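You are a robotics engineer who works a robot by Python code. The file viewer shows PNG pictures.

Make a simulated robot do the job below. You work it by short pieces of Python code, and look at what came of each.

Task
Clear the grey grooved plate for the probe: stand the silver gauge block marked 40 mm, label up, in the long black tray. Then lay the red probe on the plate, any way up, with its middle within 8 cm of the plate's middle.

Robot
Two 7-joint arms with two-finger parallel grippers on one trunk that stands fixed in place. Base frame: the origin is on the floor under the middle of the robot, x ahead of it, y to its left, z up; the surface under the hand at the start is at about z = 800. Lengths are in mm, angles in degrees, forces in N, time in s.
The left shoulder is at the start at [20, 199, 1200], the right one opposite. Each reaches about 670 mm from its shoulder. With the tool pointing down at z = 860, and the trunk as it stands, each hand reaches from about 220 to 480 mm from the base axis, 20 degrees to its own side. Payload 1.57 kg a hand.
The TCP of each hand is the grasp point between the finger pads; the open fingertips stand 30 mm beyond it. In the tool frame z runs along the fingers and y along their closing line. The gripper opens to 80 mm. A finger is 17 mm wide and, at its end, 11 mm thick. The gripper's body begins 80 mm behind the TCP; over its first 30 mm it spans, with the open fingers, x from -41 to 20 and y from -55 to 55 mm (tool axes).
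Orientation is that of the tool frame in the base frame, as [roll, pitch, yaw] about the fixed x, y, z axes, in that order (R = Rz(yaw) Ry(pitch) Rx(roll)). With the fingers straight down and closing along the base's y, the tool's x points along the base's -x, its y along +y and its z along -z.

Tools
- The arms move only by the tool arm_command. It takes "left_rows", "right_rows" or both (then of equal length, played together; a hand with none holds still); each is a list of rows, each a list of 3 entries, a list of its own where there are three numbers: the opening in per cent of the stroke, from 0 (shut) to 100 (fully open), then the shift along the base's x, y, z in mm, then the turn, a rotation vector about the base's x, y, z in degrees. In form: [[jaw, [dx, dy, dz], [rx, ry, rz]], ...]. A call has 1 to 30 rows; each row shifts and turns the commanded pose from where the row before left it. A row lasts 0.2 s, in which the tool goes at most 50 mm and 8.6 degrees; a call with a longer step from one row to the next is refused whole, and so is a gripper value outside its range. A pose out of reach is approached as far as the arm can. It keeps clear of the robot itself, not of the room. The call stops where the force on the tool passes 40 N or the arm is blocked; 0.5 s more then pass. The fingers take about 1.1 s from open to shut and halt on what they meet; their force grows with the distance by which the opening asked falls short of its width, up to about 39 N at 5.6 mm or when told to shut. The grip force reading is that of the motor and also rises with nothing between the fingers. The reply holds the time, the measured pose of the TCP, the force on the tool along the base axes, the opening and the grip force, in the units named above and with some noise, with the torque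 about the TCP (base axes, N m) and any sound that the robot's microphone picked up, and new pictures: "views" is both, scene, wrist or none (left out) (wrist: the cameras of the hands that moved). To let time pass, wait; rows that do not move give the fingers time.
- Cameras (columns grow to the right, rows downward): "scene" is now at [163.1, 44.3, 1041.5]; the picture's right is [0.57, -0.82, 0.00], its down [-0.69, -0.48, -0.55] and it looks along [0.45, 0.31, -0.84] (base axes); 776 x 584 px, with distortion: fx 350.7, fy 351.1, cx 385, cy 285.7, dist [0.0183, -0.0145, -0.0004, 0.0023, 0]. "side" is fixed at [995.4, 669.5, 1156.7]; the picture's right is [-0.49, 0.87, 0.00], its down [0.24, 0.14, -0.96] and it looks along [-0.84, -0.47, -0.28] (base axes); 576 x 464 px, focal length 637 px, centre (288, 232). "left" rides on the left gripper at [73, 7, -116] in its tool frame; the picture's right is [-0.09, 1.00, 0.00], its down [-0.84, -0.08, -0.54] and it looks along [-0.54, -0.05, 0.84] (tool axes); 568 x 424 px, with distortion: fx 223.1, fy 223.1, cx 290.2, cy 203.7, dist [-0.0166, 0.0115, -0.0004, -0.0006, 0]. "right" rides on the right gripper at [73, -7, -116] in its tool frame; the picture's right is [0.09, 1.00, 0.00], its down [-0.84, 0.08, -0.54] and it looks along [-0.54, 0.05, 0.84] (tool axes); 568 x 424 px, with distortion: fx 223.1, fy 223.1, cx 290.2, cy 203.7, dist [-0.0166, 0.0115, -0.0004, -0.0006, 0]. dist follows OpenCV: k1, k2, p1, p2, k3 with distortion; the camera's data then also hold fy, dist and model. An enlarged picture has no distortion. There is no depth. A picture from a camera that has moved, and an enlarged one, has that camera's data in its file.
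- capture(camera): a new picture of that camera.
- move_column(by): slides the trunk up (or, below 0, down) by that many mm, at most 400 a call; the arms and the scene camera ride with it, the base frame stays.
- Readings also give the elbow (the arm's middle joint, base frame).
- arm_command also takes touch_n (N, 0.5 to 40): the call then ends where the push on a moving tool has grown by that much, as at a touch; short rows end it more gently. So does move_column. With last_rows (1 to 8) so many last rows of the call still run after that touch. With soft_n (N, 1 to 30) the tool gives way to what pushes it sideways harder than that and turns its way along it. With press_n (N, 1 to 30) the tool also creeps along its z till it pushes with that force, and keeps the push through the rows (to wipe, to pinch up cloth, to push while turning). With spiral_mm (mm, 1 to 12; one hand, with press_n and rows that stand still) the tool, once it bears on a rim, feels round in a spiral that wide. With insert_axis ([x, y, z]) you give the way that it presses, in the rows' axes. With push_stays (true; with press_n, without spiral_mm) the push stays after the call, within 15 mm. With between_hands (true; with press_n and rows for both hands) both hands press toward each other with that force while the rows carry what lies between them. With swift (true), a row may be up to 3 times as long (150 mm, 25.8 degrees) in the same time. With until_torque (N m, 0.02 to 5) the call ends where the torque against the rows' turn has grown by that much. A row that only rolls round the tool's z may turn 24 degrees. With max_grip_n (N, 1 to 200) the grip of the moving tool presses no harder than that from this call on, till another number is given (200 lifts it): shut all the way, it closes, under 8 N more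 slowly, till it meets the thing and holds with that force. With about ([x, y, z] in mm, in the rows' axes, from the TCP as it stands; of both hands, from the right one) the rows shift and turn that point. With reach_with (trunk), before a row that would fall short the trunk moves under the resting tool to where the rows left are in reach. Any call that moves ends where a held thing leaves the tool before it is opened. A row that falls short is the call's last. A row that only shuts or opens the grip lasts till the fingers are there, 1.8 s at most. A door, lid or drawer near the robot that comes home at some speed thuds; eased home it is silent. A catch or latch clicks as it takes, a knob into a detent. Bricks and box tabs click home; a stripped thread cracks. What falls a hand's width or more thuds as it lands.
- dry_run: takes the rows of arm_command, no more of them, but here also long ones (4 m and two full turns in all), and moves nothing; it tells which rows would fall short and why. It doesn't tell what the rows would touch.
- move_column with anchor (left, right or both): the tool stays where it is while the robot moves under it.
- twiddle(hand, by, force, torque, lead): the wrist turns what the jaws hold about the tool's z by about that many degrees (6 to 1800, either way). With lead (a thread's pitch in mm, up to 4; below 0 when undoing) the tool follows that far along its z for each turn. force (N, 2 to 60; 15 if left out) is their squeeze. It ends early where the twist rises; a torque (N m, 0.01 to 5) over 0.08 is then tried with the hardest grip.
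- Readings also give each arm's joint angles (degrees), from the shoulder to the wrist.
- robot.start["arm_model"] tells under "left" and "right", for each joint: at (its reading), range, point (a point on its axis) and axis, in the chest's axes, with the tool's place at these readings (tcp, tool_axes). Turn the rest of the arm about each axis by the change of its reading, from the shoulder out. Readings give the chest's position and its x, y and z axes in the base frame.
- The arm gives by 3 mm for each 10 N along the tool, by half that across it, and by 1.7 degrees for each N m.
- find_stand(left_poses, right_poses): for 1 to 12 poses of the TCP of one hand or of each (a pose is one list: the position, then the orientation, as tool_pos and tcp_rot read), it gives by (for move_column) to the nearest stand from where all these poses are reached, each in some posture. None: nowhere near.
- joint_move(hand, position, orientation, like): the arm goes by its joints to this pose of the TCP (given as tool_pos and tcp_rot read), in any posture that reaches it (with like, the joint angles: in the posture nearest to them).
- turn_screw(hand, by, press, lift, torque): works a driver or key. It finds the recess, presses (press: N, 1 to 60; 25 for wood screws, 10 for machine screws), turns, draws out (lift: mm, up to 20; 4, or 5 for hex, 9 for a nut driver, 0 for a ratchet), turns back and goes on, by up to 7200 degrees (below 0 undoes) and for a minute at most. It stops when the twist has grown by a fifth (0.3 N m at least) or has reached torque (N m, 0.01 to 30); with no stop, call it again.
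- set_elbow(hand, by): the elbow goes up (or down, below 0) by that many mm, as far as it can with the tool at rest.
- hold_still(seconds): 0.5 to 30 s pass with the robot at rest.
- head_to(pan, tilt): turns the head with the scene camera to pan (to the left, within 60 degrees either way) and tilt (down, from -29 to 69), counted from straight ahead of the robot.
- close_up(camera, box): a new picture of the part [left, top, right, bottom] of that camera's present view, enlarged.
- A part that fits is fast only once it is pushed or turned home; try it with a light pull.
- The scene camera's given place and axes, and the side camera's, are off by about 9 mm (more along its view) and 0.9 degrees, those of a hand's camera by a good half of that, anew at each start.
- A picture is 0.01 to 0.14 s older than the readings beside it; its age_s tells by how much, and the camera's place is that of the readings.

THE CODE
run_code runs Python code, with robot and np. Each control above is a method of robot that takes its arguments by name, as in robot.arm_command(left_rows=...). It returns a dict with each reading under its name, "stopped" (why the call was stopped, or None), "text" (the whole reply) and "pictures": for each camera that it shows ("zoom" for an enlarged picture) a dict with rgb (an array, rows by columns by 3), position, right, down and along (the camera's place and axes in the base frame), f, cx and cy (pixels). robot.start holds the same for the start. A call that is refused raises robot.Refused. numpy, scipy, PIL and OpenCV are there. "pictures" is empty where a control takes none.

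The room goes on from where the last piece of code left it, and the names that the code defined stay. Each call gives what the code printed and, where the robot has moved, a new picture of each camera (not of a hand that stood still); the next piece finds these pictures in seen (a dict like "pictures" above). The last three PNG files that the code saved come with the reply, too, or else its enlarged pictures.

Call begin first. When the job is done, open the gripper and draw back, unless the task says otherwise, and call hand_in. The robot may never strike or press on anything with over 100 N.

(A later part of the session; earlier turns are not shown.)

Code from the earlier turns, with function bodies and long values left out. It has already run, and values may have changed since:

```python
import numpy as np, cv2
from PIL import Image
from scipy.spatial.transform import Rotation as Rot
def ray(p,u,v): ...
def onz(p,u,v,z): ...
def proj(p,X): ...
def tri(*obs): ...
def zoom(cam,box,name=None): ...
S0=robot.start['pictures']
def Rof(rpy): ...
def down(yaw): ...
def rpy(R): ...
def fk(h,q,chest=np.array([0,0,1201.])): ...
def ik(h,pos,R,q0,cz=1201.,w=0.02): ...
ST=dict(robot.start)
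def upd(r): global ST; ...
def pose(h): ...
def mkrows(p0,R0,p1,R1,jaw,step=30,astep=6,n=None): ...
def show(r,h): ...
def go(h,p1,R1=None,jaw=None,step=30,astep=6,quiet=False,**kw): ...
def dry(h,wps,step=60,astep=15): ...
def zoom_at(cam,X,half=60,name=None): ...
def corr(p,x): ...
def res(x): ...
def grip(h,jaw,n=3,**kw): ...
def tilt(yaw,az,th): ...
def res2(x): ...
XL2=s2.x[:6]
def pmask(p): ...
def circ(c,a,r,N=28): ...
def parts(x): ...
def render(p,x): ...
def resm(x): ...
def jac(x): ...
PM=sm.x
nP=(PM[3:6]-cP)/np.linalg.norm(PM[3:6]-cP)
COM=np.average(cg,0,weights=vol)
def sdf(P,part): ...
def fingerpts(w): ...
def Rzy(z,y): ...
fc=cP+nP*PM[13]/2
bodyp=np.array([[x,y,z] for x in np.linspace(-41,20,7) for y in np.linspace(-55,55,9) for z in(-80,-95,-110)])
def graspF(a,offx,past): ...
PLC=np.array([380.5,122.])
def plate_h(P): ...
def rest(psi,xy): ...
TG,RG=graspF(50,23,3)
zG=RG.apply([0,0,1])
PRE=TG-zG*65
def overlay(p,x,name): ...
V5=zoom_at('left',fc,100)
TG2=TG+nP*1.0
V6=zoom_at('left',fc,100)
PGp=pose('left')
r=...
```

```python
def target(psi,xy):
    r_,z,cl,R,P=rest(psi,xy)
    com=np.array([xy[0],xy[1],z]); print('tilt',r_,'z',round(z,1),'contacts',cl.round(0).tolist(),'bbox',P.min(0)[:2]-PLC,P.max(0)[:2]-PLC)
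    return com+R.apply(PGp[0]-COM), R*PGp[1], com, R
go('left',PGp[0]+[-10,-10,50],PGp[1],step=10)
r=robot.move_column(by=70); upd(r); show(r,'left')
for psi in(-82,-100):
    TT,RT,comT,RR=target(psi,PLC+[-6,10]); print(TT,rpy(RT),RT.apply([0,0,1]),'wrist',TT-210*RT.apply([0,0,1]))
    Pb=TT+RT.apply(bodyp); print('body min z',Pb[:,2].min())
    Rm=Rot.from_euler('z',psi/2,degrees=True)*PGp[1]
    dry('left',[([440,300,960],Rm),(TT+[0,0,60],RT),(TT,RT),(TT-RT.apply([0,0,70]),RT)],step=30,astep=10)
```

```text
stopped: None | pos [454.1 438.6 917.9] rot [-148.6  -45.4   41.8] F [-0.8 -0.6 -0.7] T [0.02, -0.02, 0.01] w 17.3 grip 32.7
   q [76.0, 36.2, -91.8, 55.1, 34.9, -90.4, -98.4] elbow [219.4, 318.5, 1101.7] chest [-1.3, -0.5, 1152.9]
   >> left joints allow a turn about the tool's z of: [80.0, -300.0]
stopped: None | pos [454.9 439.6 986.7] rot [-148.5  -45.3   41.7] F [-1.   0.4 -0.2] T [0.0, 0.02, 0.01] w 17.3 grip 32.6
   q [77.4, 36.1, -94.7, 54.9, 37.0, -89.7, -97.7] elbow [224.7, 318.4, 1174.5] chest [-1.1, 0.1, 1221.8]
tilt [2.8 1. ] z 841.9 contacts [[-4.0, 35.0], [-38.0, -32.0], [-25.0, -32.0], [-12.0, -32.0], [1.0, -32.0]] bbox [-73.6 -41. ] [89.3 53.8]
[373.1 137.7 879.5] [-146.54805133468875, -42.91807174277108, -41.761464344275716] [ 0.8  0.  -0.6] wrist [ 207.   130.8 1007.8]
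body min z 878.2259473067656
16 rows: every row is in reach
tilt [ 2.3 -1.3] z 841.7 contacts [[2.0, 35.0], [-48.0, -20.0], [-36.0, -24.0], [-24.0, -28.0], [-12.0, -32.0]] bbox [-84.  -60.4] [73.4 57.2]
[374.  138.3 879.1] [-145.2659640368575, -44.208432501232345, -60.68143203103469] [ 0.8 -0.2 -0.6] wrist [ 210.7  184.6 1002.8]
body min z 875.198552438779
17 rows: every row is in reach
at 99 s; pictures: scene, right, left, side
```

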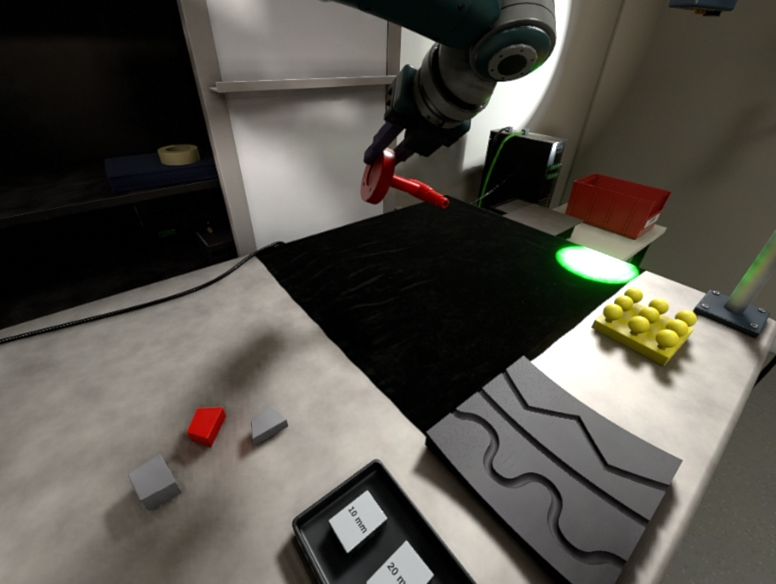

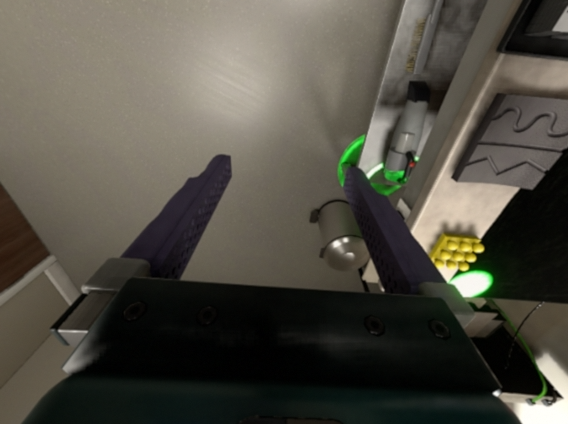

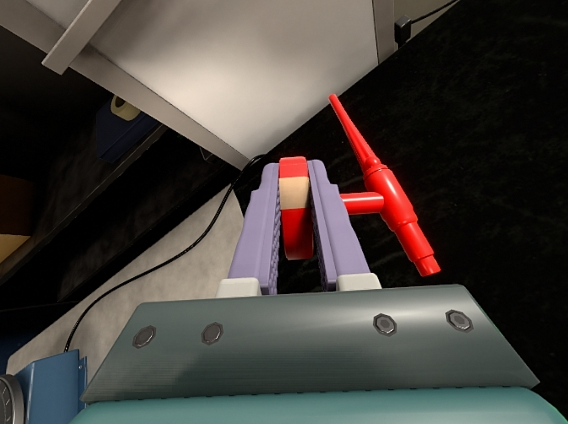

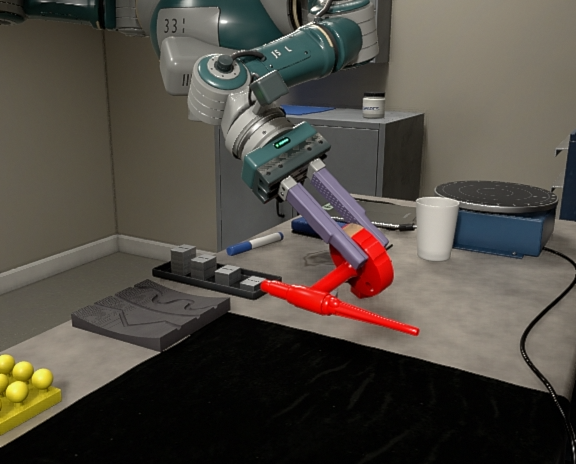

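```python
r=robot.head_to(pan=5,tilt=55); upd(r)
r=robot.move_column(by=30); upd(r)
psi=-86
TT,RT,comT,RR=target(psi,PLC+[-6,10]); Rm=Rot.from_euler('z',psi/2,degrees=True)*PGp[1]; zT=RT.apply([0,0,1])
r=dry('left',[([440,300,970],Rm),(TT+[0,0,50],RT),(TT,RT),(TT-zT*60+[0,0,20],RT)],step=30,astep=10)
if 'every row' in r['text']:
    r=go('left',[440,300,970],Rm,step=18,astep=4)
    if not r['stopped']: r=go('left',TT+[0,0,50],RT,step=18,astep=4)
    r=robot.hold_still(seconds=0.5); upd(r)
    zoom('side',[50,190,270,365],'a.png')
    V8=zoom('left',[200,70,460,265],'b.png')
```

```text
tilt [2.7 0.4] z 841.9 contacts [[-2.0, 35.0], [-40.0, -29.0], [-27.0, -30.0], [-15.0, -31.0], [-2.0, -32.0]] bbox [-76.5 -41.5] [86.6 54.6]
16 rows: every row is in reach
stopped: None | pos [438.6 300.7 970.4] rot [-148.   -45.5   -2. ] F [ 0.2  1.3 -0.5] T [0.04, 0.04, -0.02] w 17.2 grip 32.9
   q [69.9, 47.3, -101.6, 102.6, 17.0, -84.7, -94.0] elbow [186.5, 355.6, 1187.1] chest [0.4, -0.8, 1254.6]
   >> left joints allow a turn about the tool's z of: [100.0, -350.0]
stopped: None | pos [373.3 138.7 930.6] rot [-146.6  -43.5  -45.4] F [-0.5 -0.4 -0.9] T [0.01, 0.01, -0.01] w 17.2 grip 32.9
   q [64.9, 41.5, -115.4, 120.0, -5.6, -76.1, -101.0] elbow [191.1, 340.7, 1162.0] chest [-0.1, 1.3, 1254.9]
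   >> left joints allow a turn about the tool's z of: [100.0, -360.0]
at 107 s; pictures: scene, right, left, side, a.png, b.png
```

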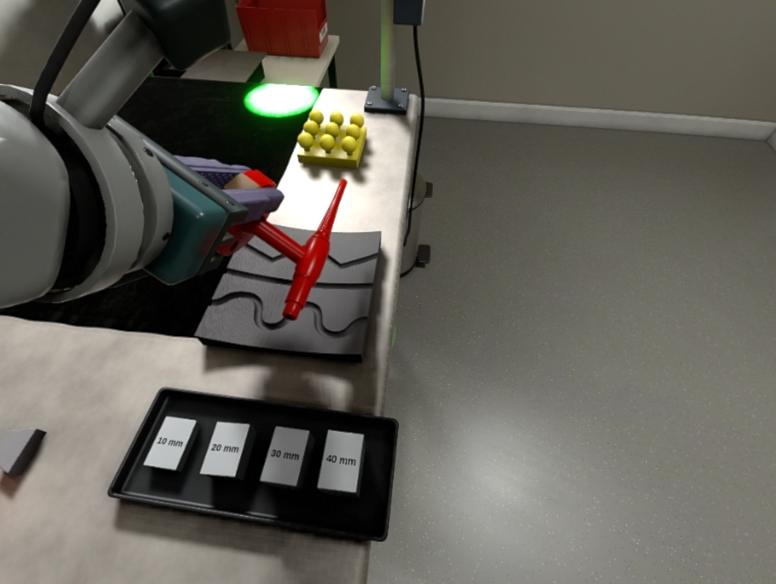

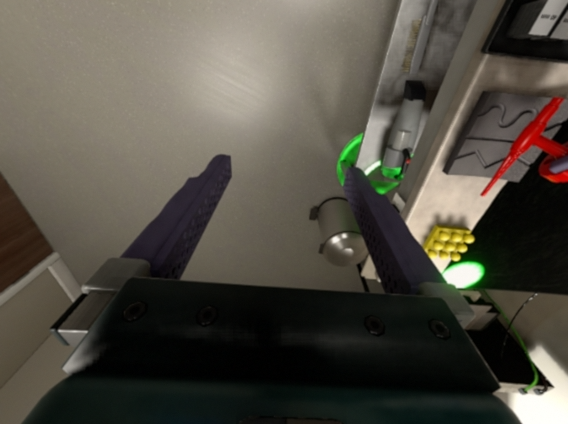

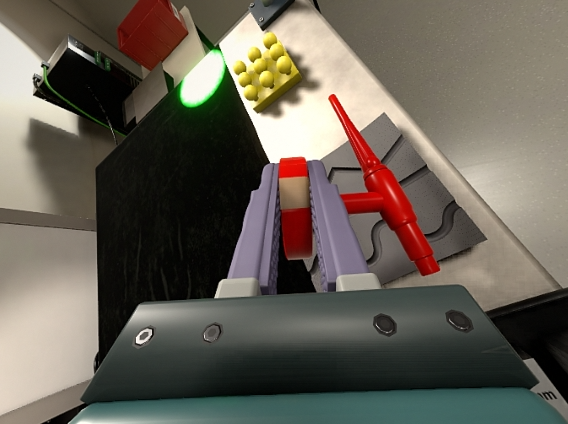

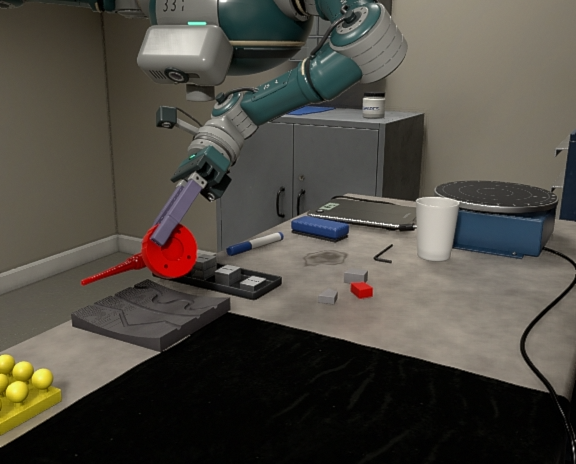

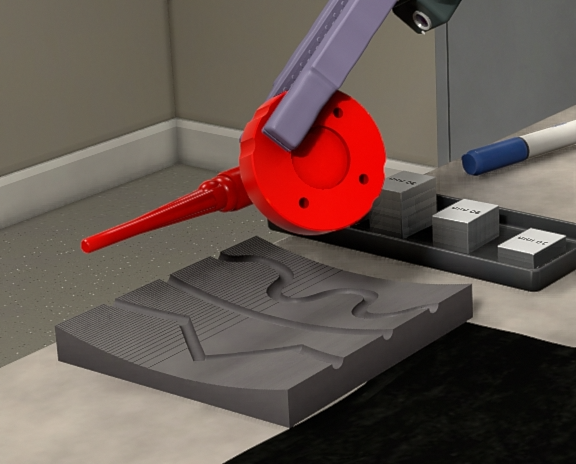

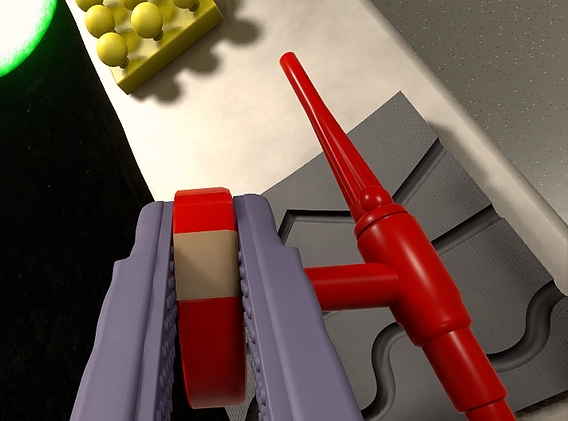

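```python
r=go('left',TT+[0,0,15],RT,step=7,touch_n=3)
if not r['stopped']: r=go('left',TT+[0,0,-8],RT,step=1.5,touch_n=2.5)
r=robot.hold_still(seconds=0.8); upd(r); show(r,'left'); print(TT)
zoom('side',[50,220,250,365],'a.png')
zoom('scene',[170,170,410,370],'b.png')
zoom('right',[430,75,568,205],'c.png');
```

```text
stopped: None | pos [373.5 137.5 895.5] rot [-146.2  -43.1  -46.1] F [-0.4  0.8 -1.3] T [0.02, 0.01, -0.01] w 17.2 grip 33.0
   q [60.0, 38.1, -116.6, 111.2, -10.2, -72.5, -97.9] elbow [189.1, 326.5, 1142.3] chest [0.0, 1.3, 1254.9]
   >> left joints allow a turn about the tool's z of: [100.0, -350.0]
stopped: stopped in row 13 (left hand): the force on the tool changed by as much as was asked; the commanded pose now lies on the row's line, as far along as the tool got | pos [374.  136.8 878.8] rot [-146.3  -43.1  -46. ] F [-0.6  0.2  0.8] T [-0.05, 0.0, -0.01] w 17.2 grip 32.8
   q [58.0, 36.6, -116.8, 107.2, -11.9, -70.7, -96.3] elbow [187.1, 321.3, 1134.2] chest [0.0, 1.3, 1254.9]
   >> left joints allow a turn about the tool's z of: [100.0, -350.0]
   >> stopped in row 13 (left hand): the force on the tool changed by as much as was asked; the commanded pose now lies on the row's line, as far along as the tool got
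stopped: None | pos [373.3 137.  879.3] rot [-146.2  -43.1  -46. ] F [ 0.3  0.5 -0.7] T [-0.03, -0.04, -0.01] w 17.2 grip 33.7
   q [57.8, 36.6, -116.8, 107.4, -12.0, -71.0, -96.3] elbow [187.1, 321.3, 1134.2] chest [0.0, 1.3, 1254.9]
[373.2 137.9 879.4]
at 113 s; pictures: scene, left, side, a.png, b.png, c.png
```

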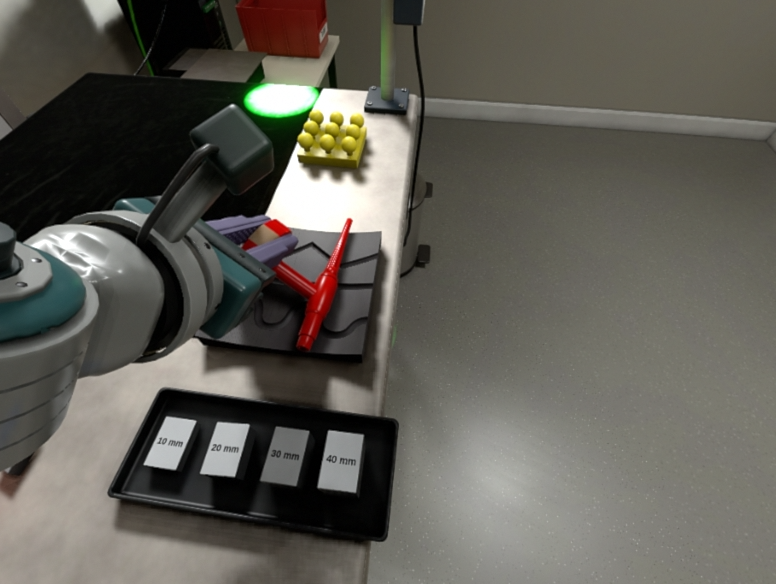

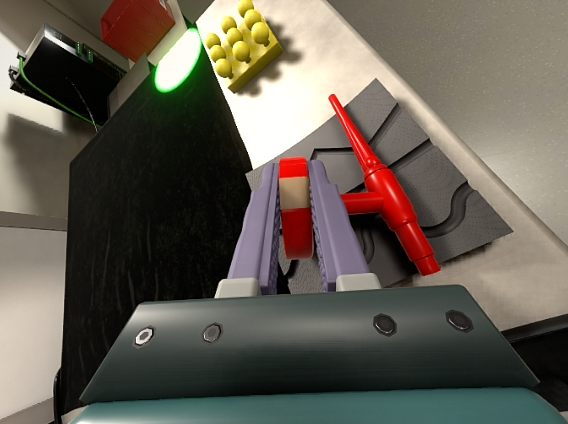

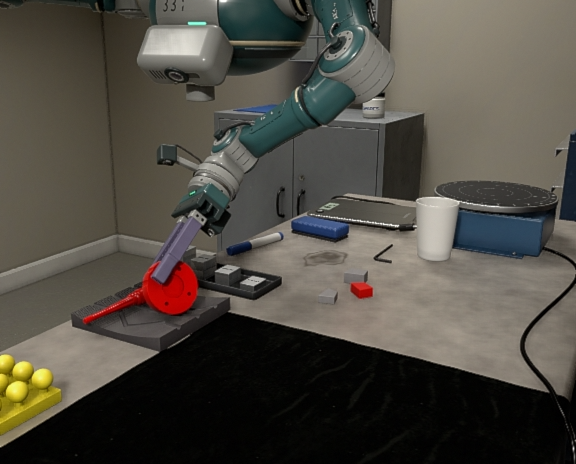

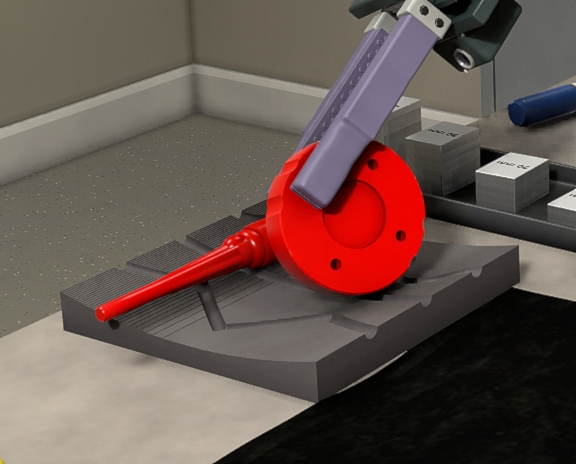

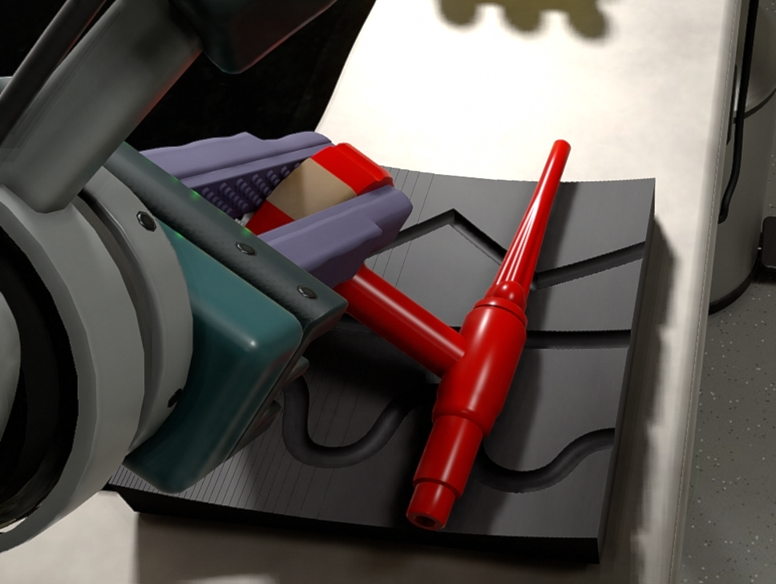

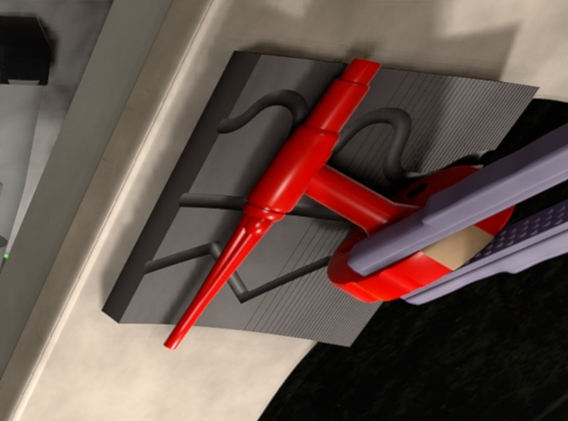

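```python
grip('left',28,3)
grip('left',38,3)
grip('left',58,3)
r=robot.hold_still(seconds=1.5); upd(r)
zoom('side',[50,220,250,365],'a.png')
zoom('left',[200,70,460,290],'b.png');
```

```text
stopped: None | pos [373.3 137.  879.3] rot [-146.2  -43.1  -46. ] F [-0.2  0.4  0.7] T [-0.03, 0.01, -0.01] w 22.0 grip 0.2
   q [57.8, 36.6, -116.8, 107.4, -12.0, -70.9, -96.3] elbow [187.1, 321.3, 1134.2] chest [0.0, 1.3, 1254.9]
   >> left joints allow a turn about the tool's z of: [100.0, -350.0]
stopped: None | pos [373.3 137.  879.3] rot [-146.2  -43.1  -46. ] F [ 0.5 -0.2  0.1] T [0.0, -0.01, -0.02] w 30.2 grip 0.0
   q [57.8, 36.6, -116.8, 107.4, -12.0, -70.9, -96.3] elbow [187.1, 321.3, 1134.2] chest [0.0, 1.3, 1254.9]
   >> left joints allow a turn about the tool's z of: [100.0, -350.0]
stopped: None | pos [373.3 137.  879.3] rot [-146.2  -43.1  -46. ] F [-0.1  0.1  0.1] T [-0.04, 0.03, 0.01] w 46.1 grip 0.0
   q [57.8, 36.6, -116.8, 107.4, -12.0, -70.9, -96.3] elbow [187.1, 321.3, 1134.2] chest [0.0, 1.3, 1254.9]
   >> left joints allow a turn about the tool's z of: [100.0, -350.0]
at 119 s; pictures: scene, left, side, a.png, b.png
```

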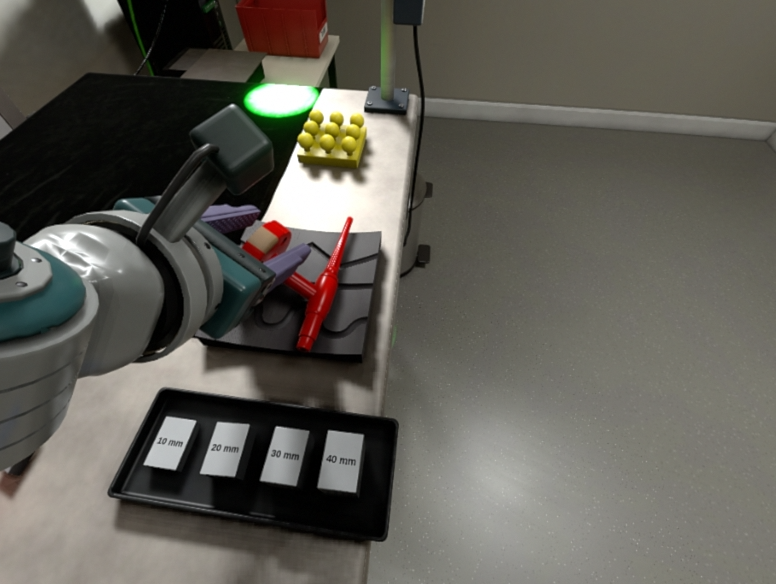

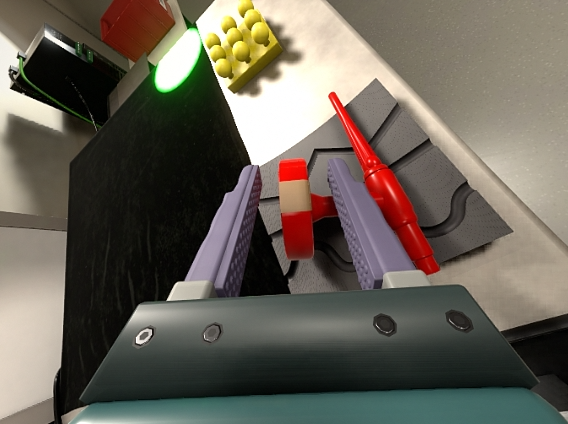

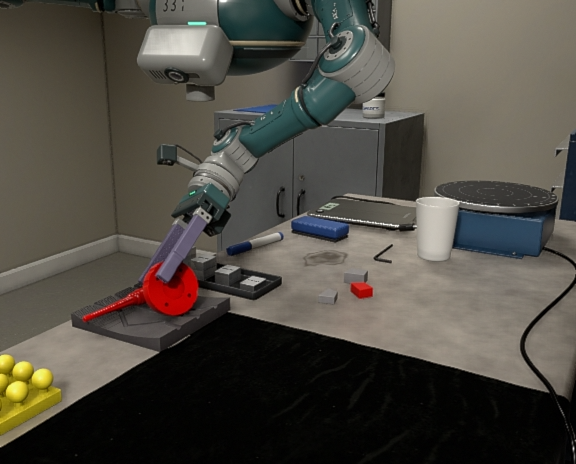

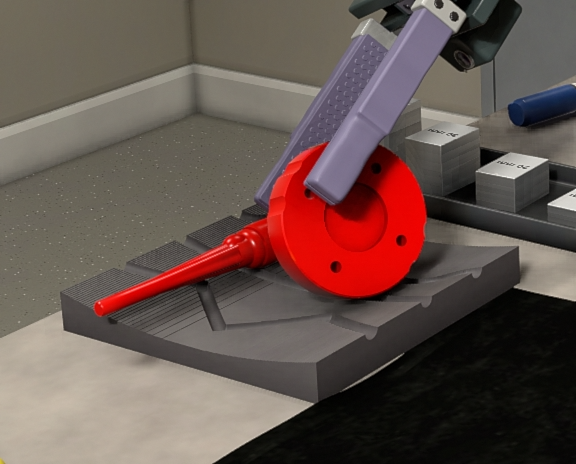

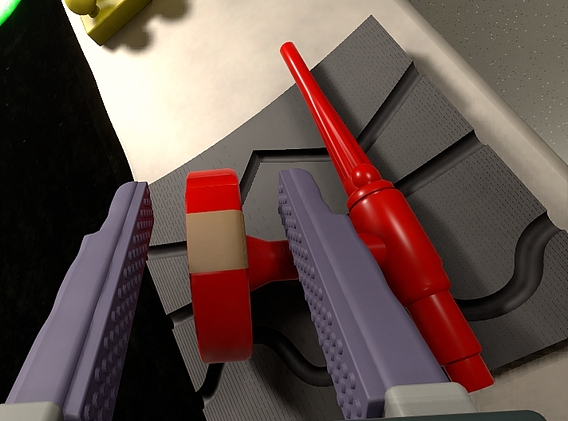

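```python
p_,R_=pose('left'); up=R_.apply([0.8,0,-0.6])
r=dry('left',[(p_+up*60,R_),([390,300,1010],R_),([340,340,1030],down(-60))],step=30,astep=10)
if 'every row' in r['text']:
    r=go('left',p_+up*60,R_,step=5,touch_n=3)
    if not r['stopped']:
        go('left',[390,300,1010],R_,step=25)
        go('left',[340,340,1030],down(-60),jaw=100)
        r=robot.head_to(pan=35,tilt=56.8); upd(r)
        r=robot.hold_still(seconds=1); upd(r)
        E1=zoom('side',[50,220,290,370],'a.png')
        r=robot.hold_still(seconds=6); upd(r); print(r['text'])
        E2=zoom('side',[50,220,290,370])
        m1,m2=[(e['rgb'][...,0].astype(int)>1.8*e['rgb'][...,1].astype(int))&(e['rgb'][...,0]>90) for e in(E1,E2)]
        print('probe centroid px',np.argwhere(m1).mean(0),np.argwhere(m2).mean(0))
        E3=zoom_at('scene',[380,122,830],150,'b.png')
        sN=robot.capture(camera='side')['pictures']['side']['rgb']
        Image.fromarray(np.concatenate([S0['side']['rgb'],sN,np.clip(3*np.abs(sN.astype(int)-S0['side']['rgb']),0,255).astype(np.uint8)],1)).save('c.png')
```

```text
26 rows: every row is in reach
stopped: None | pos [369.5 112.4 933.6] rot [-146.2  -43.1  -46.1] F [ 0.6  0.1 -0.1] T [-0.03, 0.01, -0.02] w 46.1 grip 0.0
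   q [63.3, 36.2, -113.1, 119.3, -3.9, -80.6, -102.6] elbow [201.2, 321.7, 1154.3] chest [0.0, 1.3, 1254.9]
   >> left joints allow a turn about the tool's z of: [100.0, -330.0]
stopped: None | pos [ 388.3  299.4 1010.7] rot [-146.3  -43.2  -46.1] F [0.  0.8 1. ] T [0.0, 0.03, -0.02] w 46.1 grip 0.1
   q [82.4, 83.3, -113.7, 126.0, 9.3, -40.7, -125.9] elbow [69.8, 433.2, 1237.5] chest [0.0, 1.3, 1254.9]
   >> left joints allow a turn about the tool's z of: [50.0, -300.0]
stopped: None | pos [ 339.9  340.5 1029. ] rot [-179.8    0.1  119.7] F [-0.7 -0.8  0.8] T [0.03, -0.01, 0.0] w 80.0 grip 0.2
   q [83.6, 68.7, -86.6, 93.9, 87.7, -87.7, -35.0] elbow [132.4, 412.1, 1247.5] chest [-0.6, 0.8, 1260.1]
   >> left joints allow a turn about the tool's z of: [130.0, -200.0]
clock: 137.8
left_tool_pos: [340.0, 340.4, 1028.6]
left_tcp_rot: [-179.8, 0.2, 119.7]
left_ft_force: [-0.6, 0.4, 0.6]
left_mean force: [0.08, 0.03, -0.03]
left_torque: [-0.01, 0.0, -0.01]
left_width: 80.0
left_finger_force: 0.0
left_joint angles: [83.6, 68.6, -86.6, 93.8, 87.7, -87.6, -35.1]
left_elbow: [132.4, 412.1, 1247.5]
right_tool_pos: [361.6, -278.9, 1107.2]
right_tcp_rot: [180.0, 0.0, -179.9]
right_ft_force: [0.0, -0.7, 0.3]
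right_mean force: [0.04, 0.11, -0.04]
right_torque: [-0.01, -0.03, 0.0]
right_width: 80.2
right_finger_force: 0.0
right_joint angles: [91.5, 56.9, -78.9, 92.7, -88.5, 102.4, -143.9]
right_elbow: [171.1, -383.6, 1270.4]
trunk travel left (down, up): [-635.0, 605.0]
chest position: [-0.5, 0.7, 1260.1]
chest axes: [[1.0, 0.0, 0.0], [0.0, 1.0, 0.0], [0.0, 0.0, 1.0]]
head pan, tilt: [35.1, 56.8]
probe centroid px [221.  267.4] [221.  267.4]
at 138 s; pictures: scene, left, side, a.png, b.png, c.png
```

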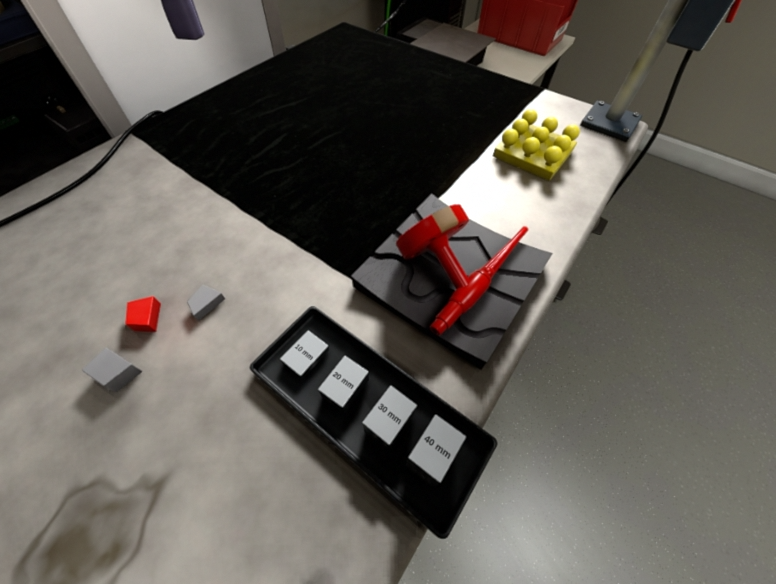

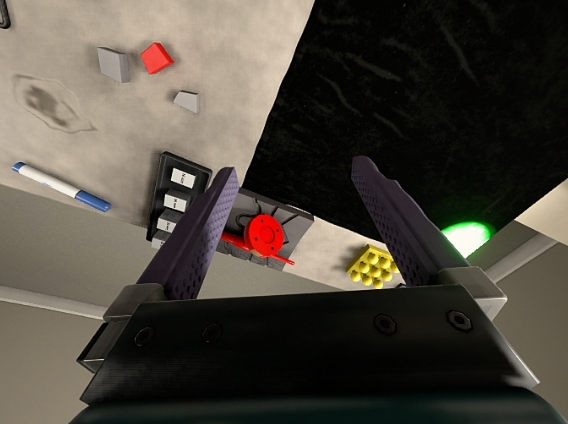

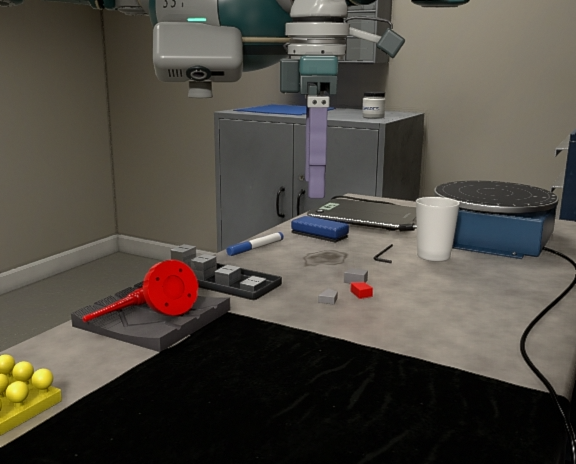

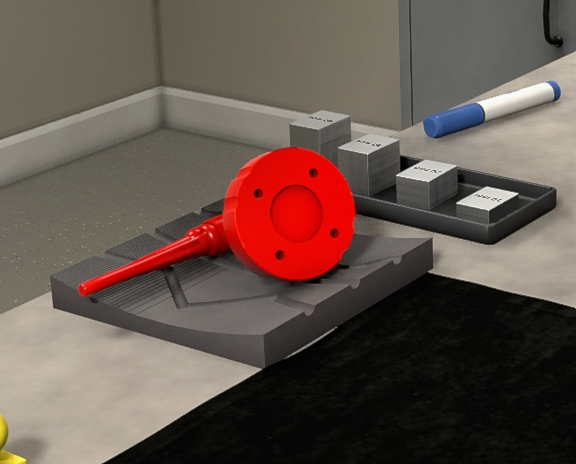

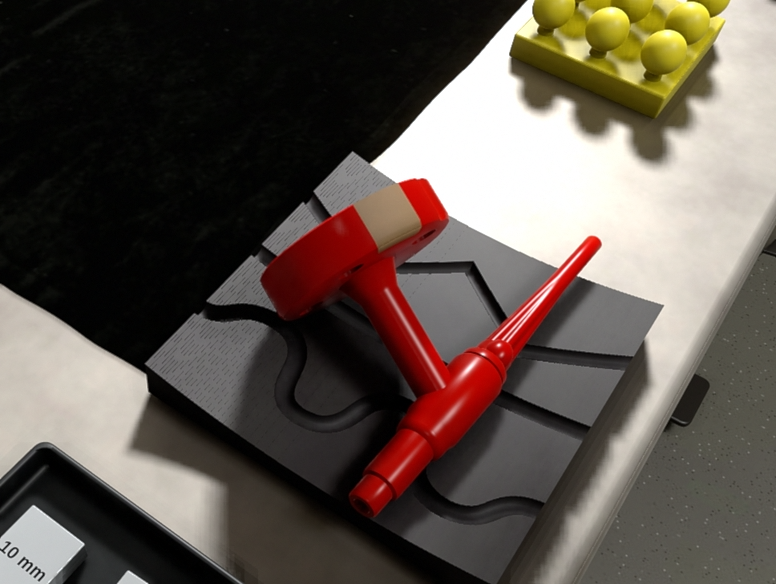

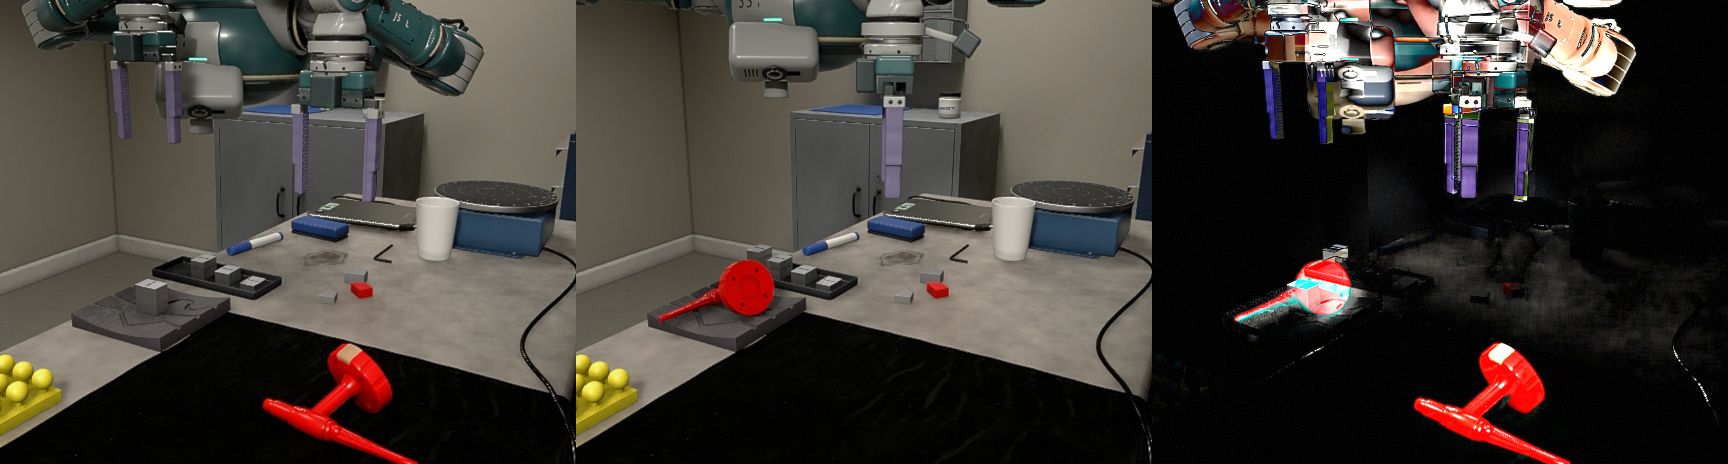

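```python
pc=(onz(E3,146,365,821)+onz(E3,663,306,821))/2
tip=onz(E3,594,241,826); butt=onz(E3,361,505,825); flg=onz(E3,352,250,848); stem=onz(E3,402,328,836)
print('plate middle',pc,'tip',tip,'butt',butt,'flange',flg,'stem middle',stem)
mid=((tip+butt)/2+flg)/2
print('offset of middle mm',np.linalg.norm((mid-pc)[:2]).round(1),'of stem middle',np.linalg.norm((stem-pc)[:2]).round(1),'of flange',np.linalg.norm((flg-pc)[:2]).round(1))
```

```text
plate middle [373.  108.4 821. ] tip [453.8  69.3 826. ] butt [298.   86.4 825. ] flange [374.8 138.9 848. ] stem middle [362.8 108.9 836. ]
offset of middle mm 2.4 of stem middle 10.2 of flange 30.6
at 138 s; pictures: none, as the robot has not moved
```

Request:
hand_in()

```text
Handed in.
```

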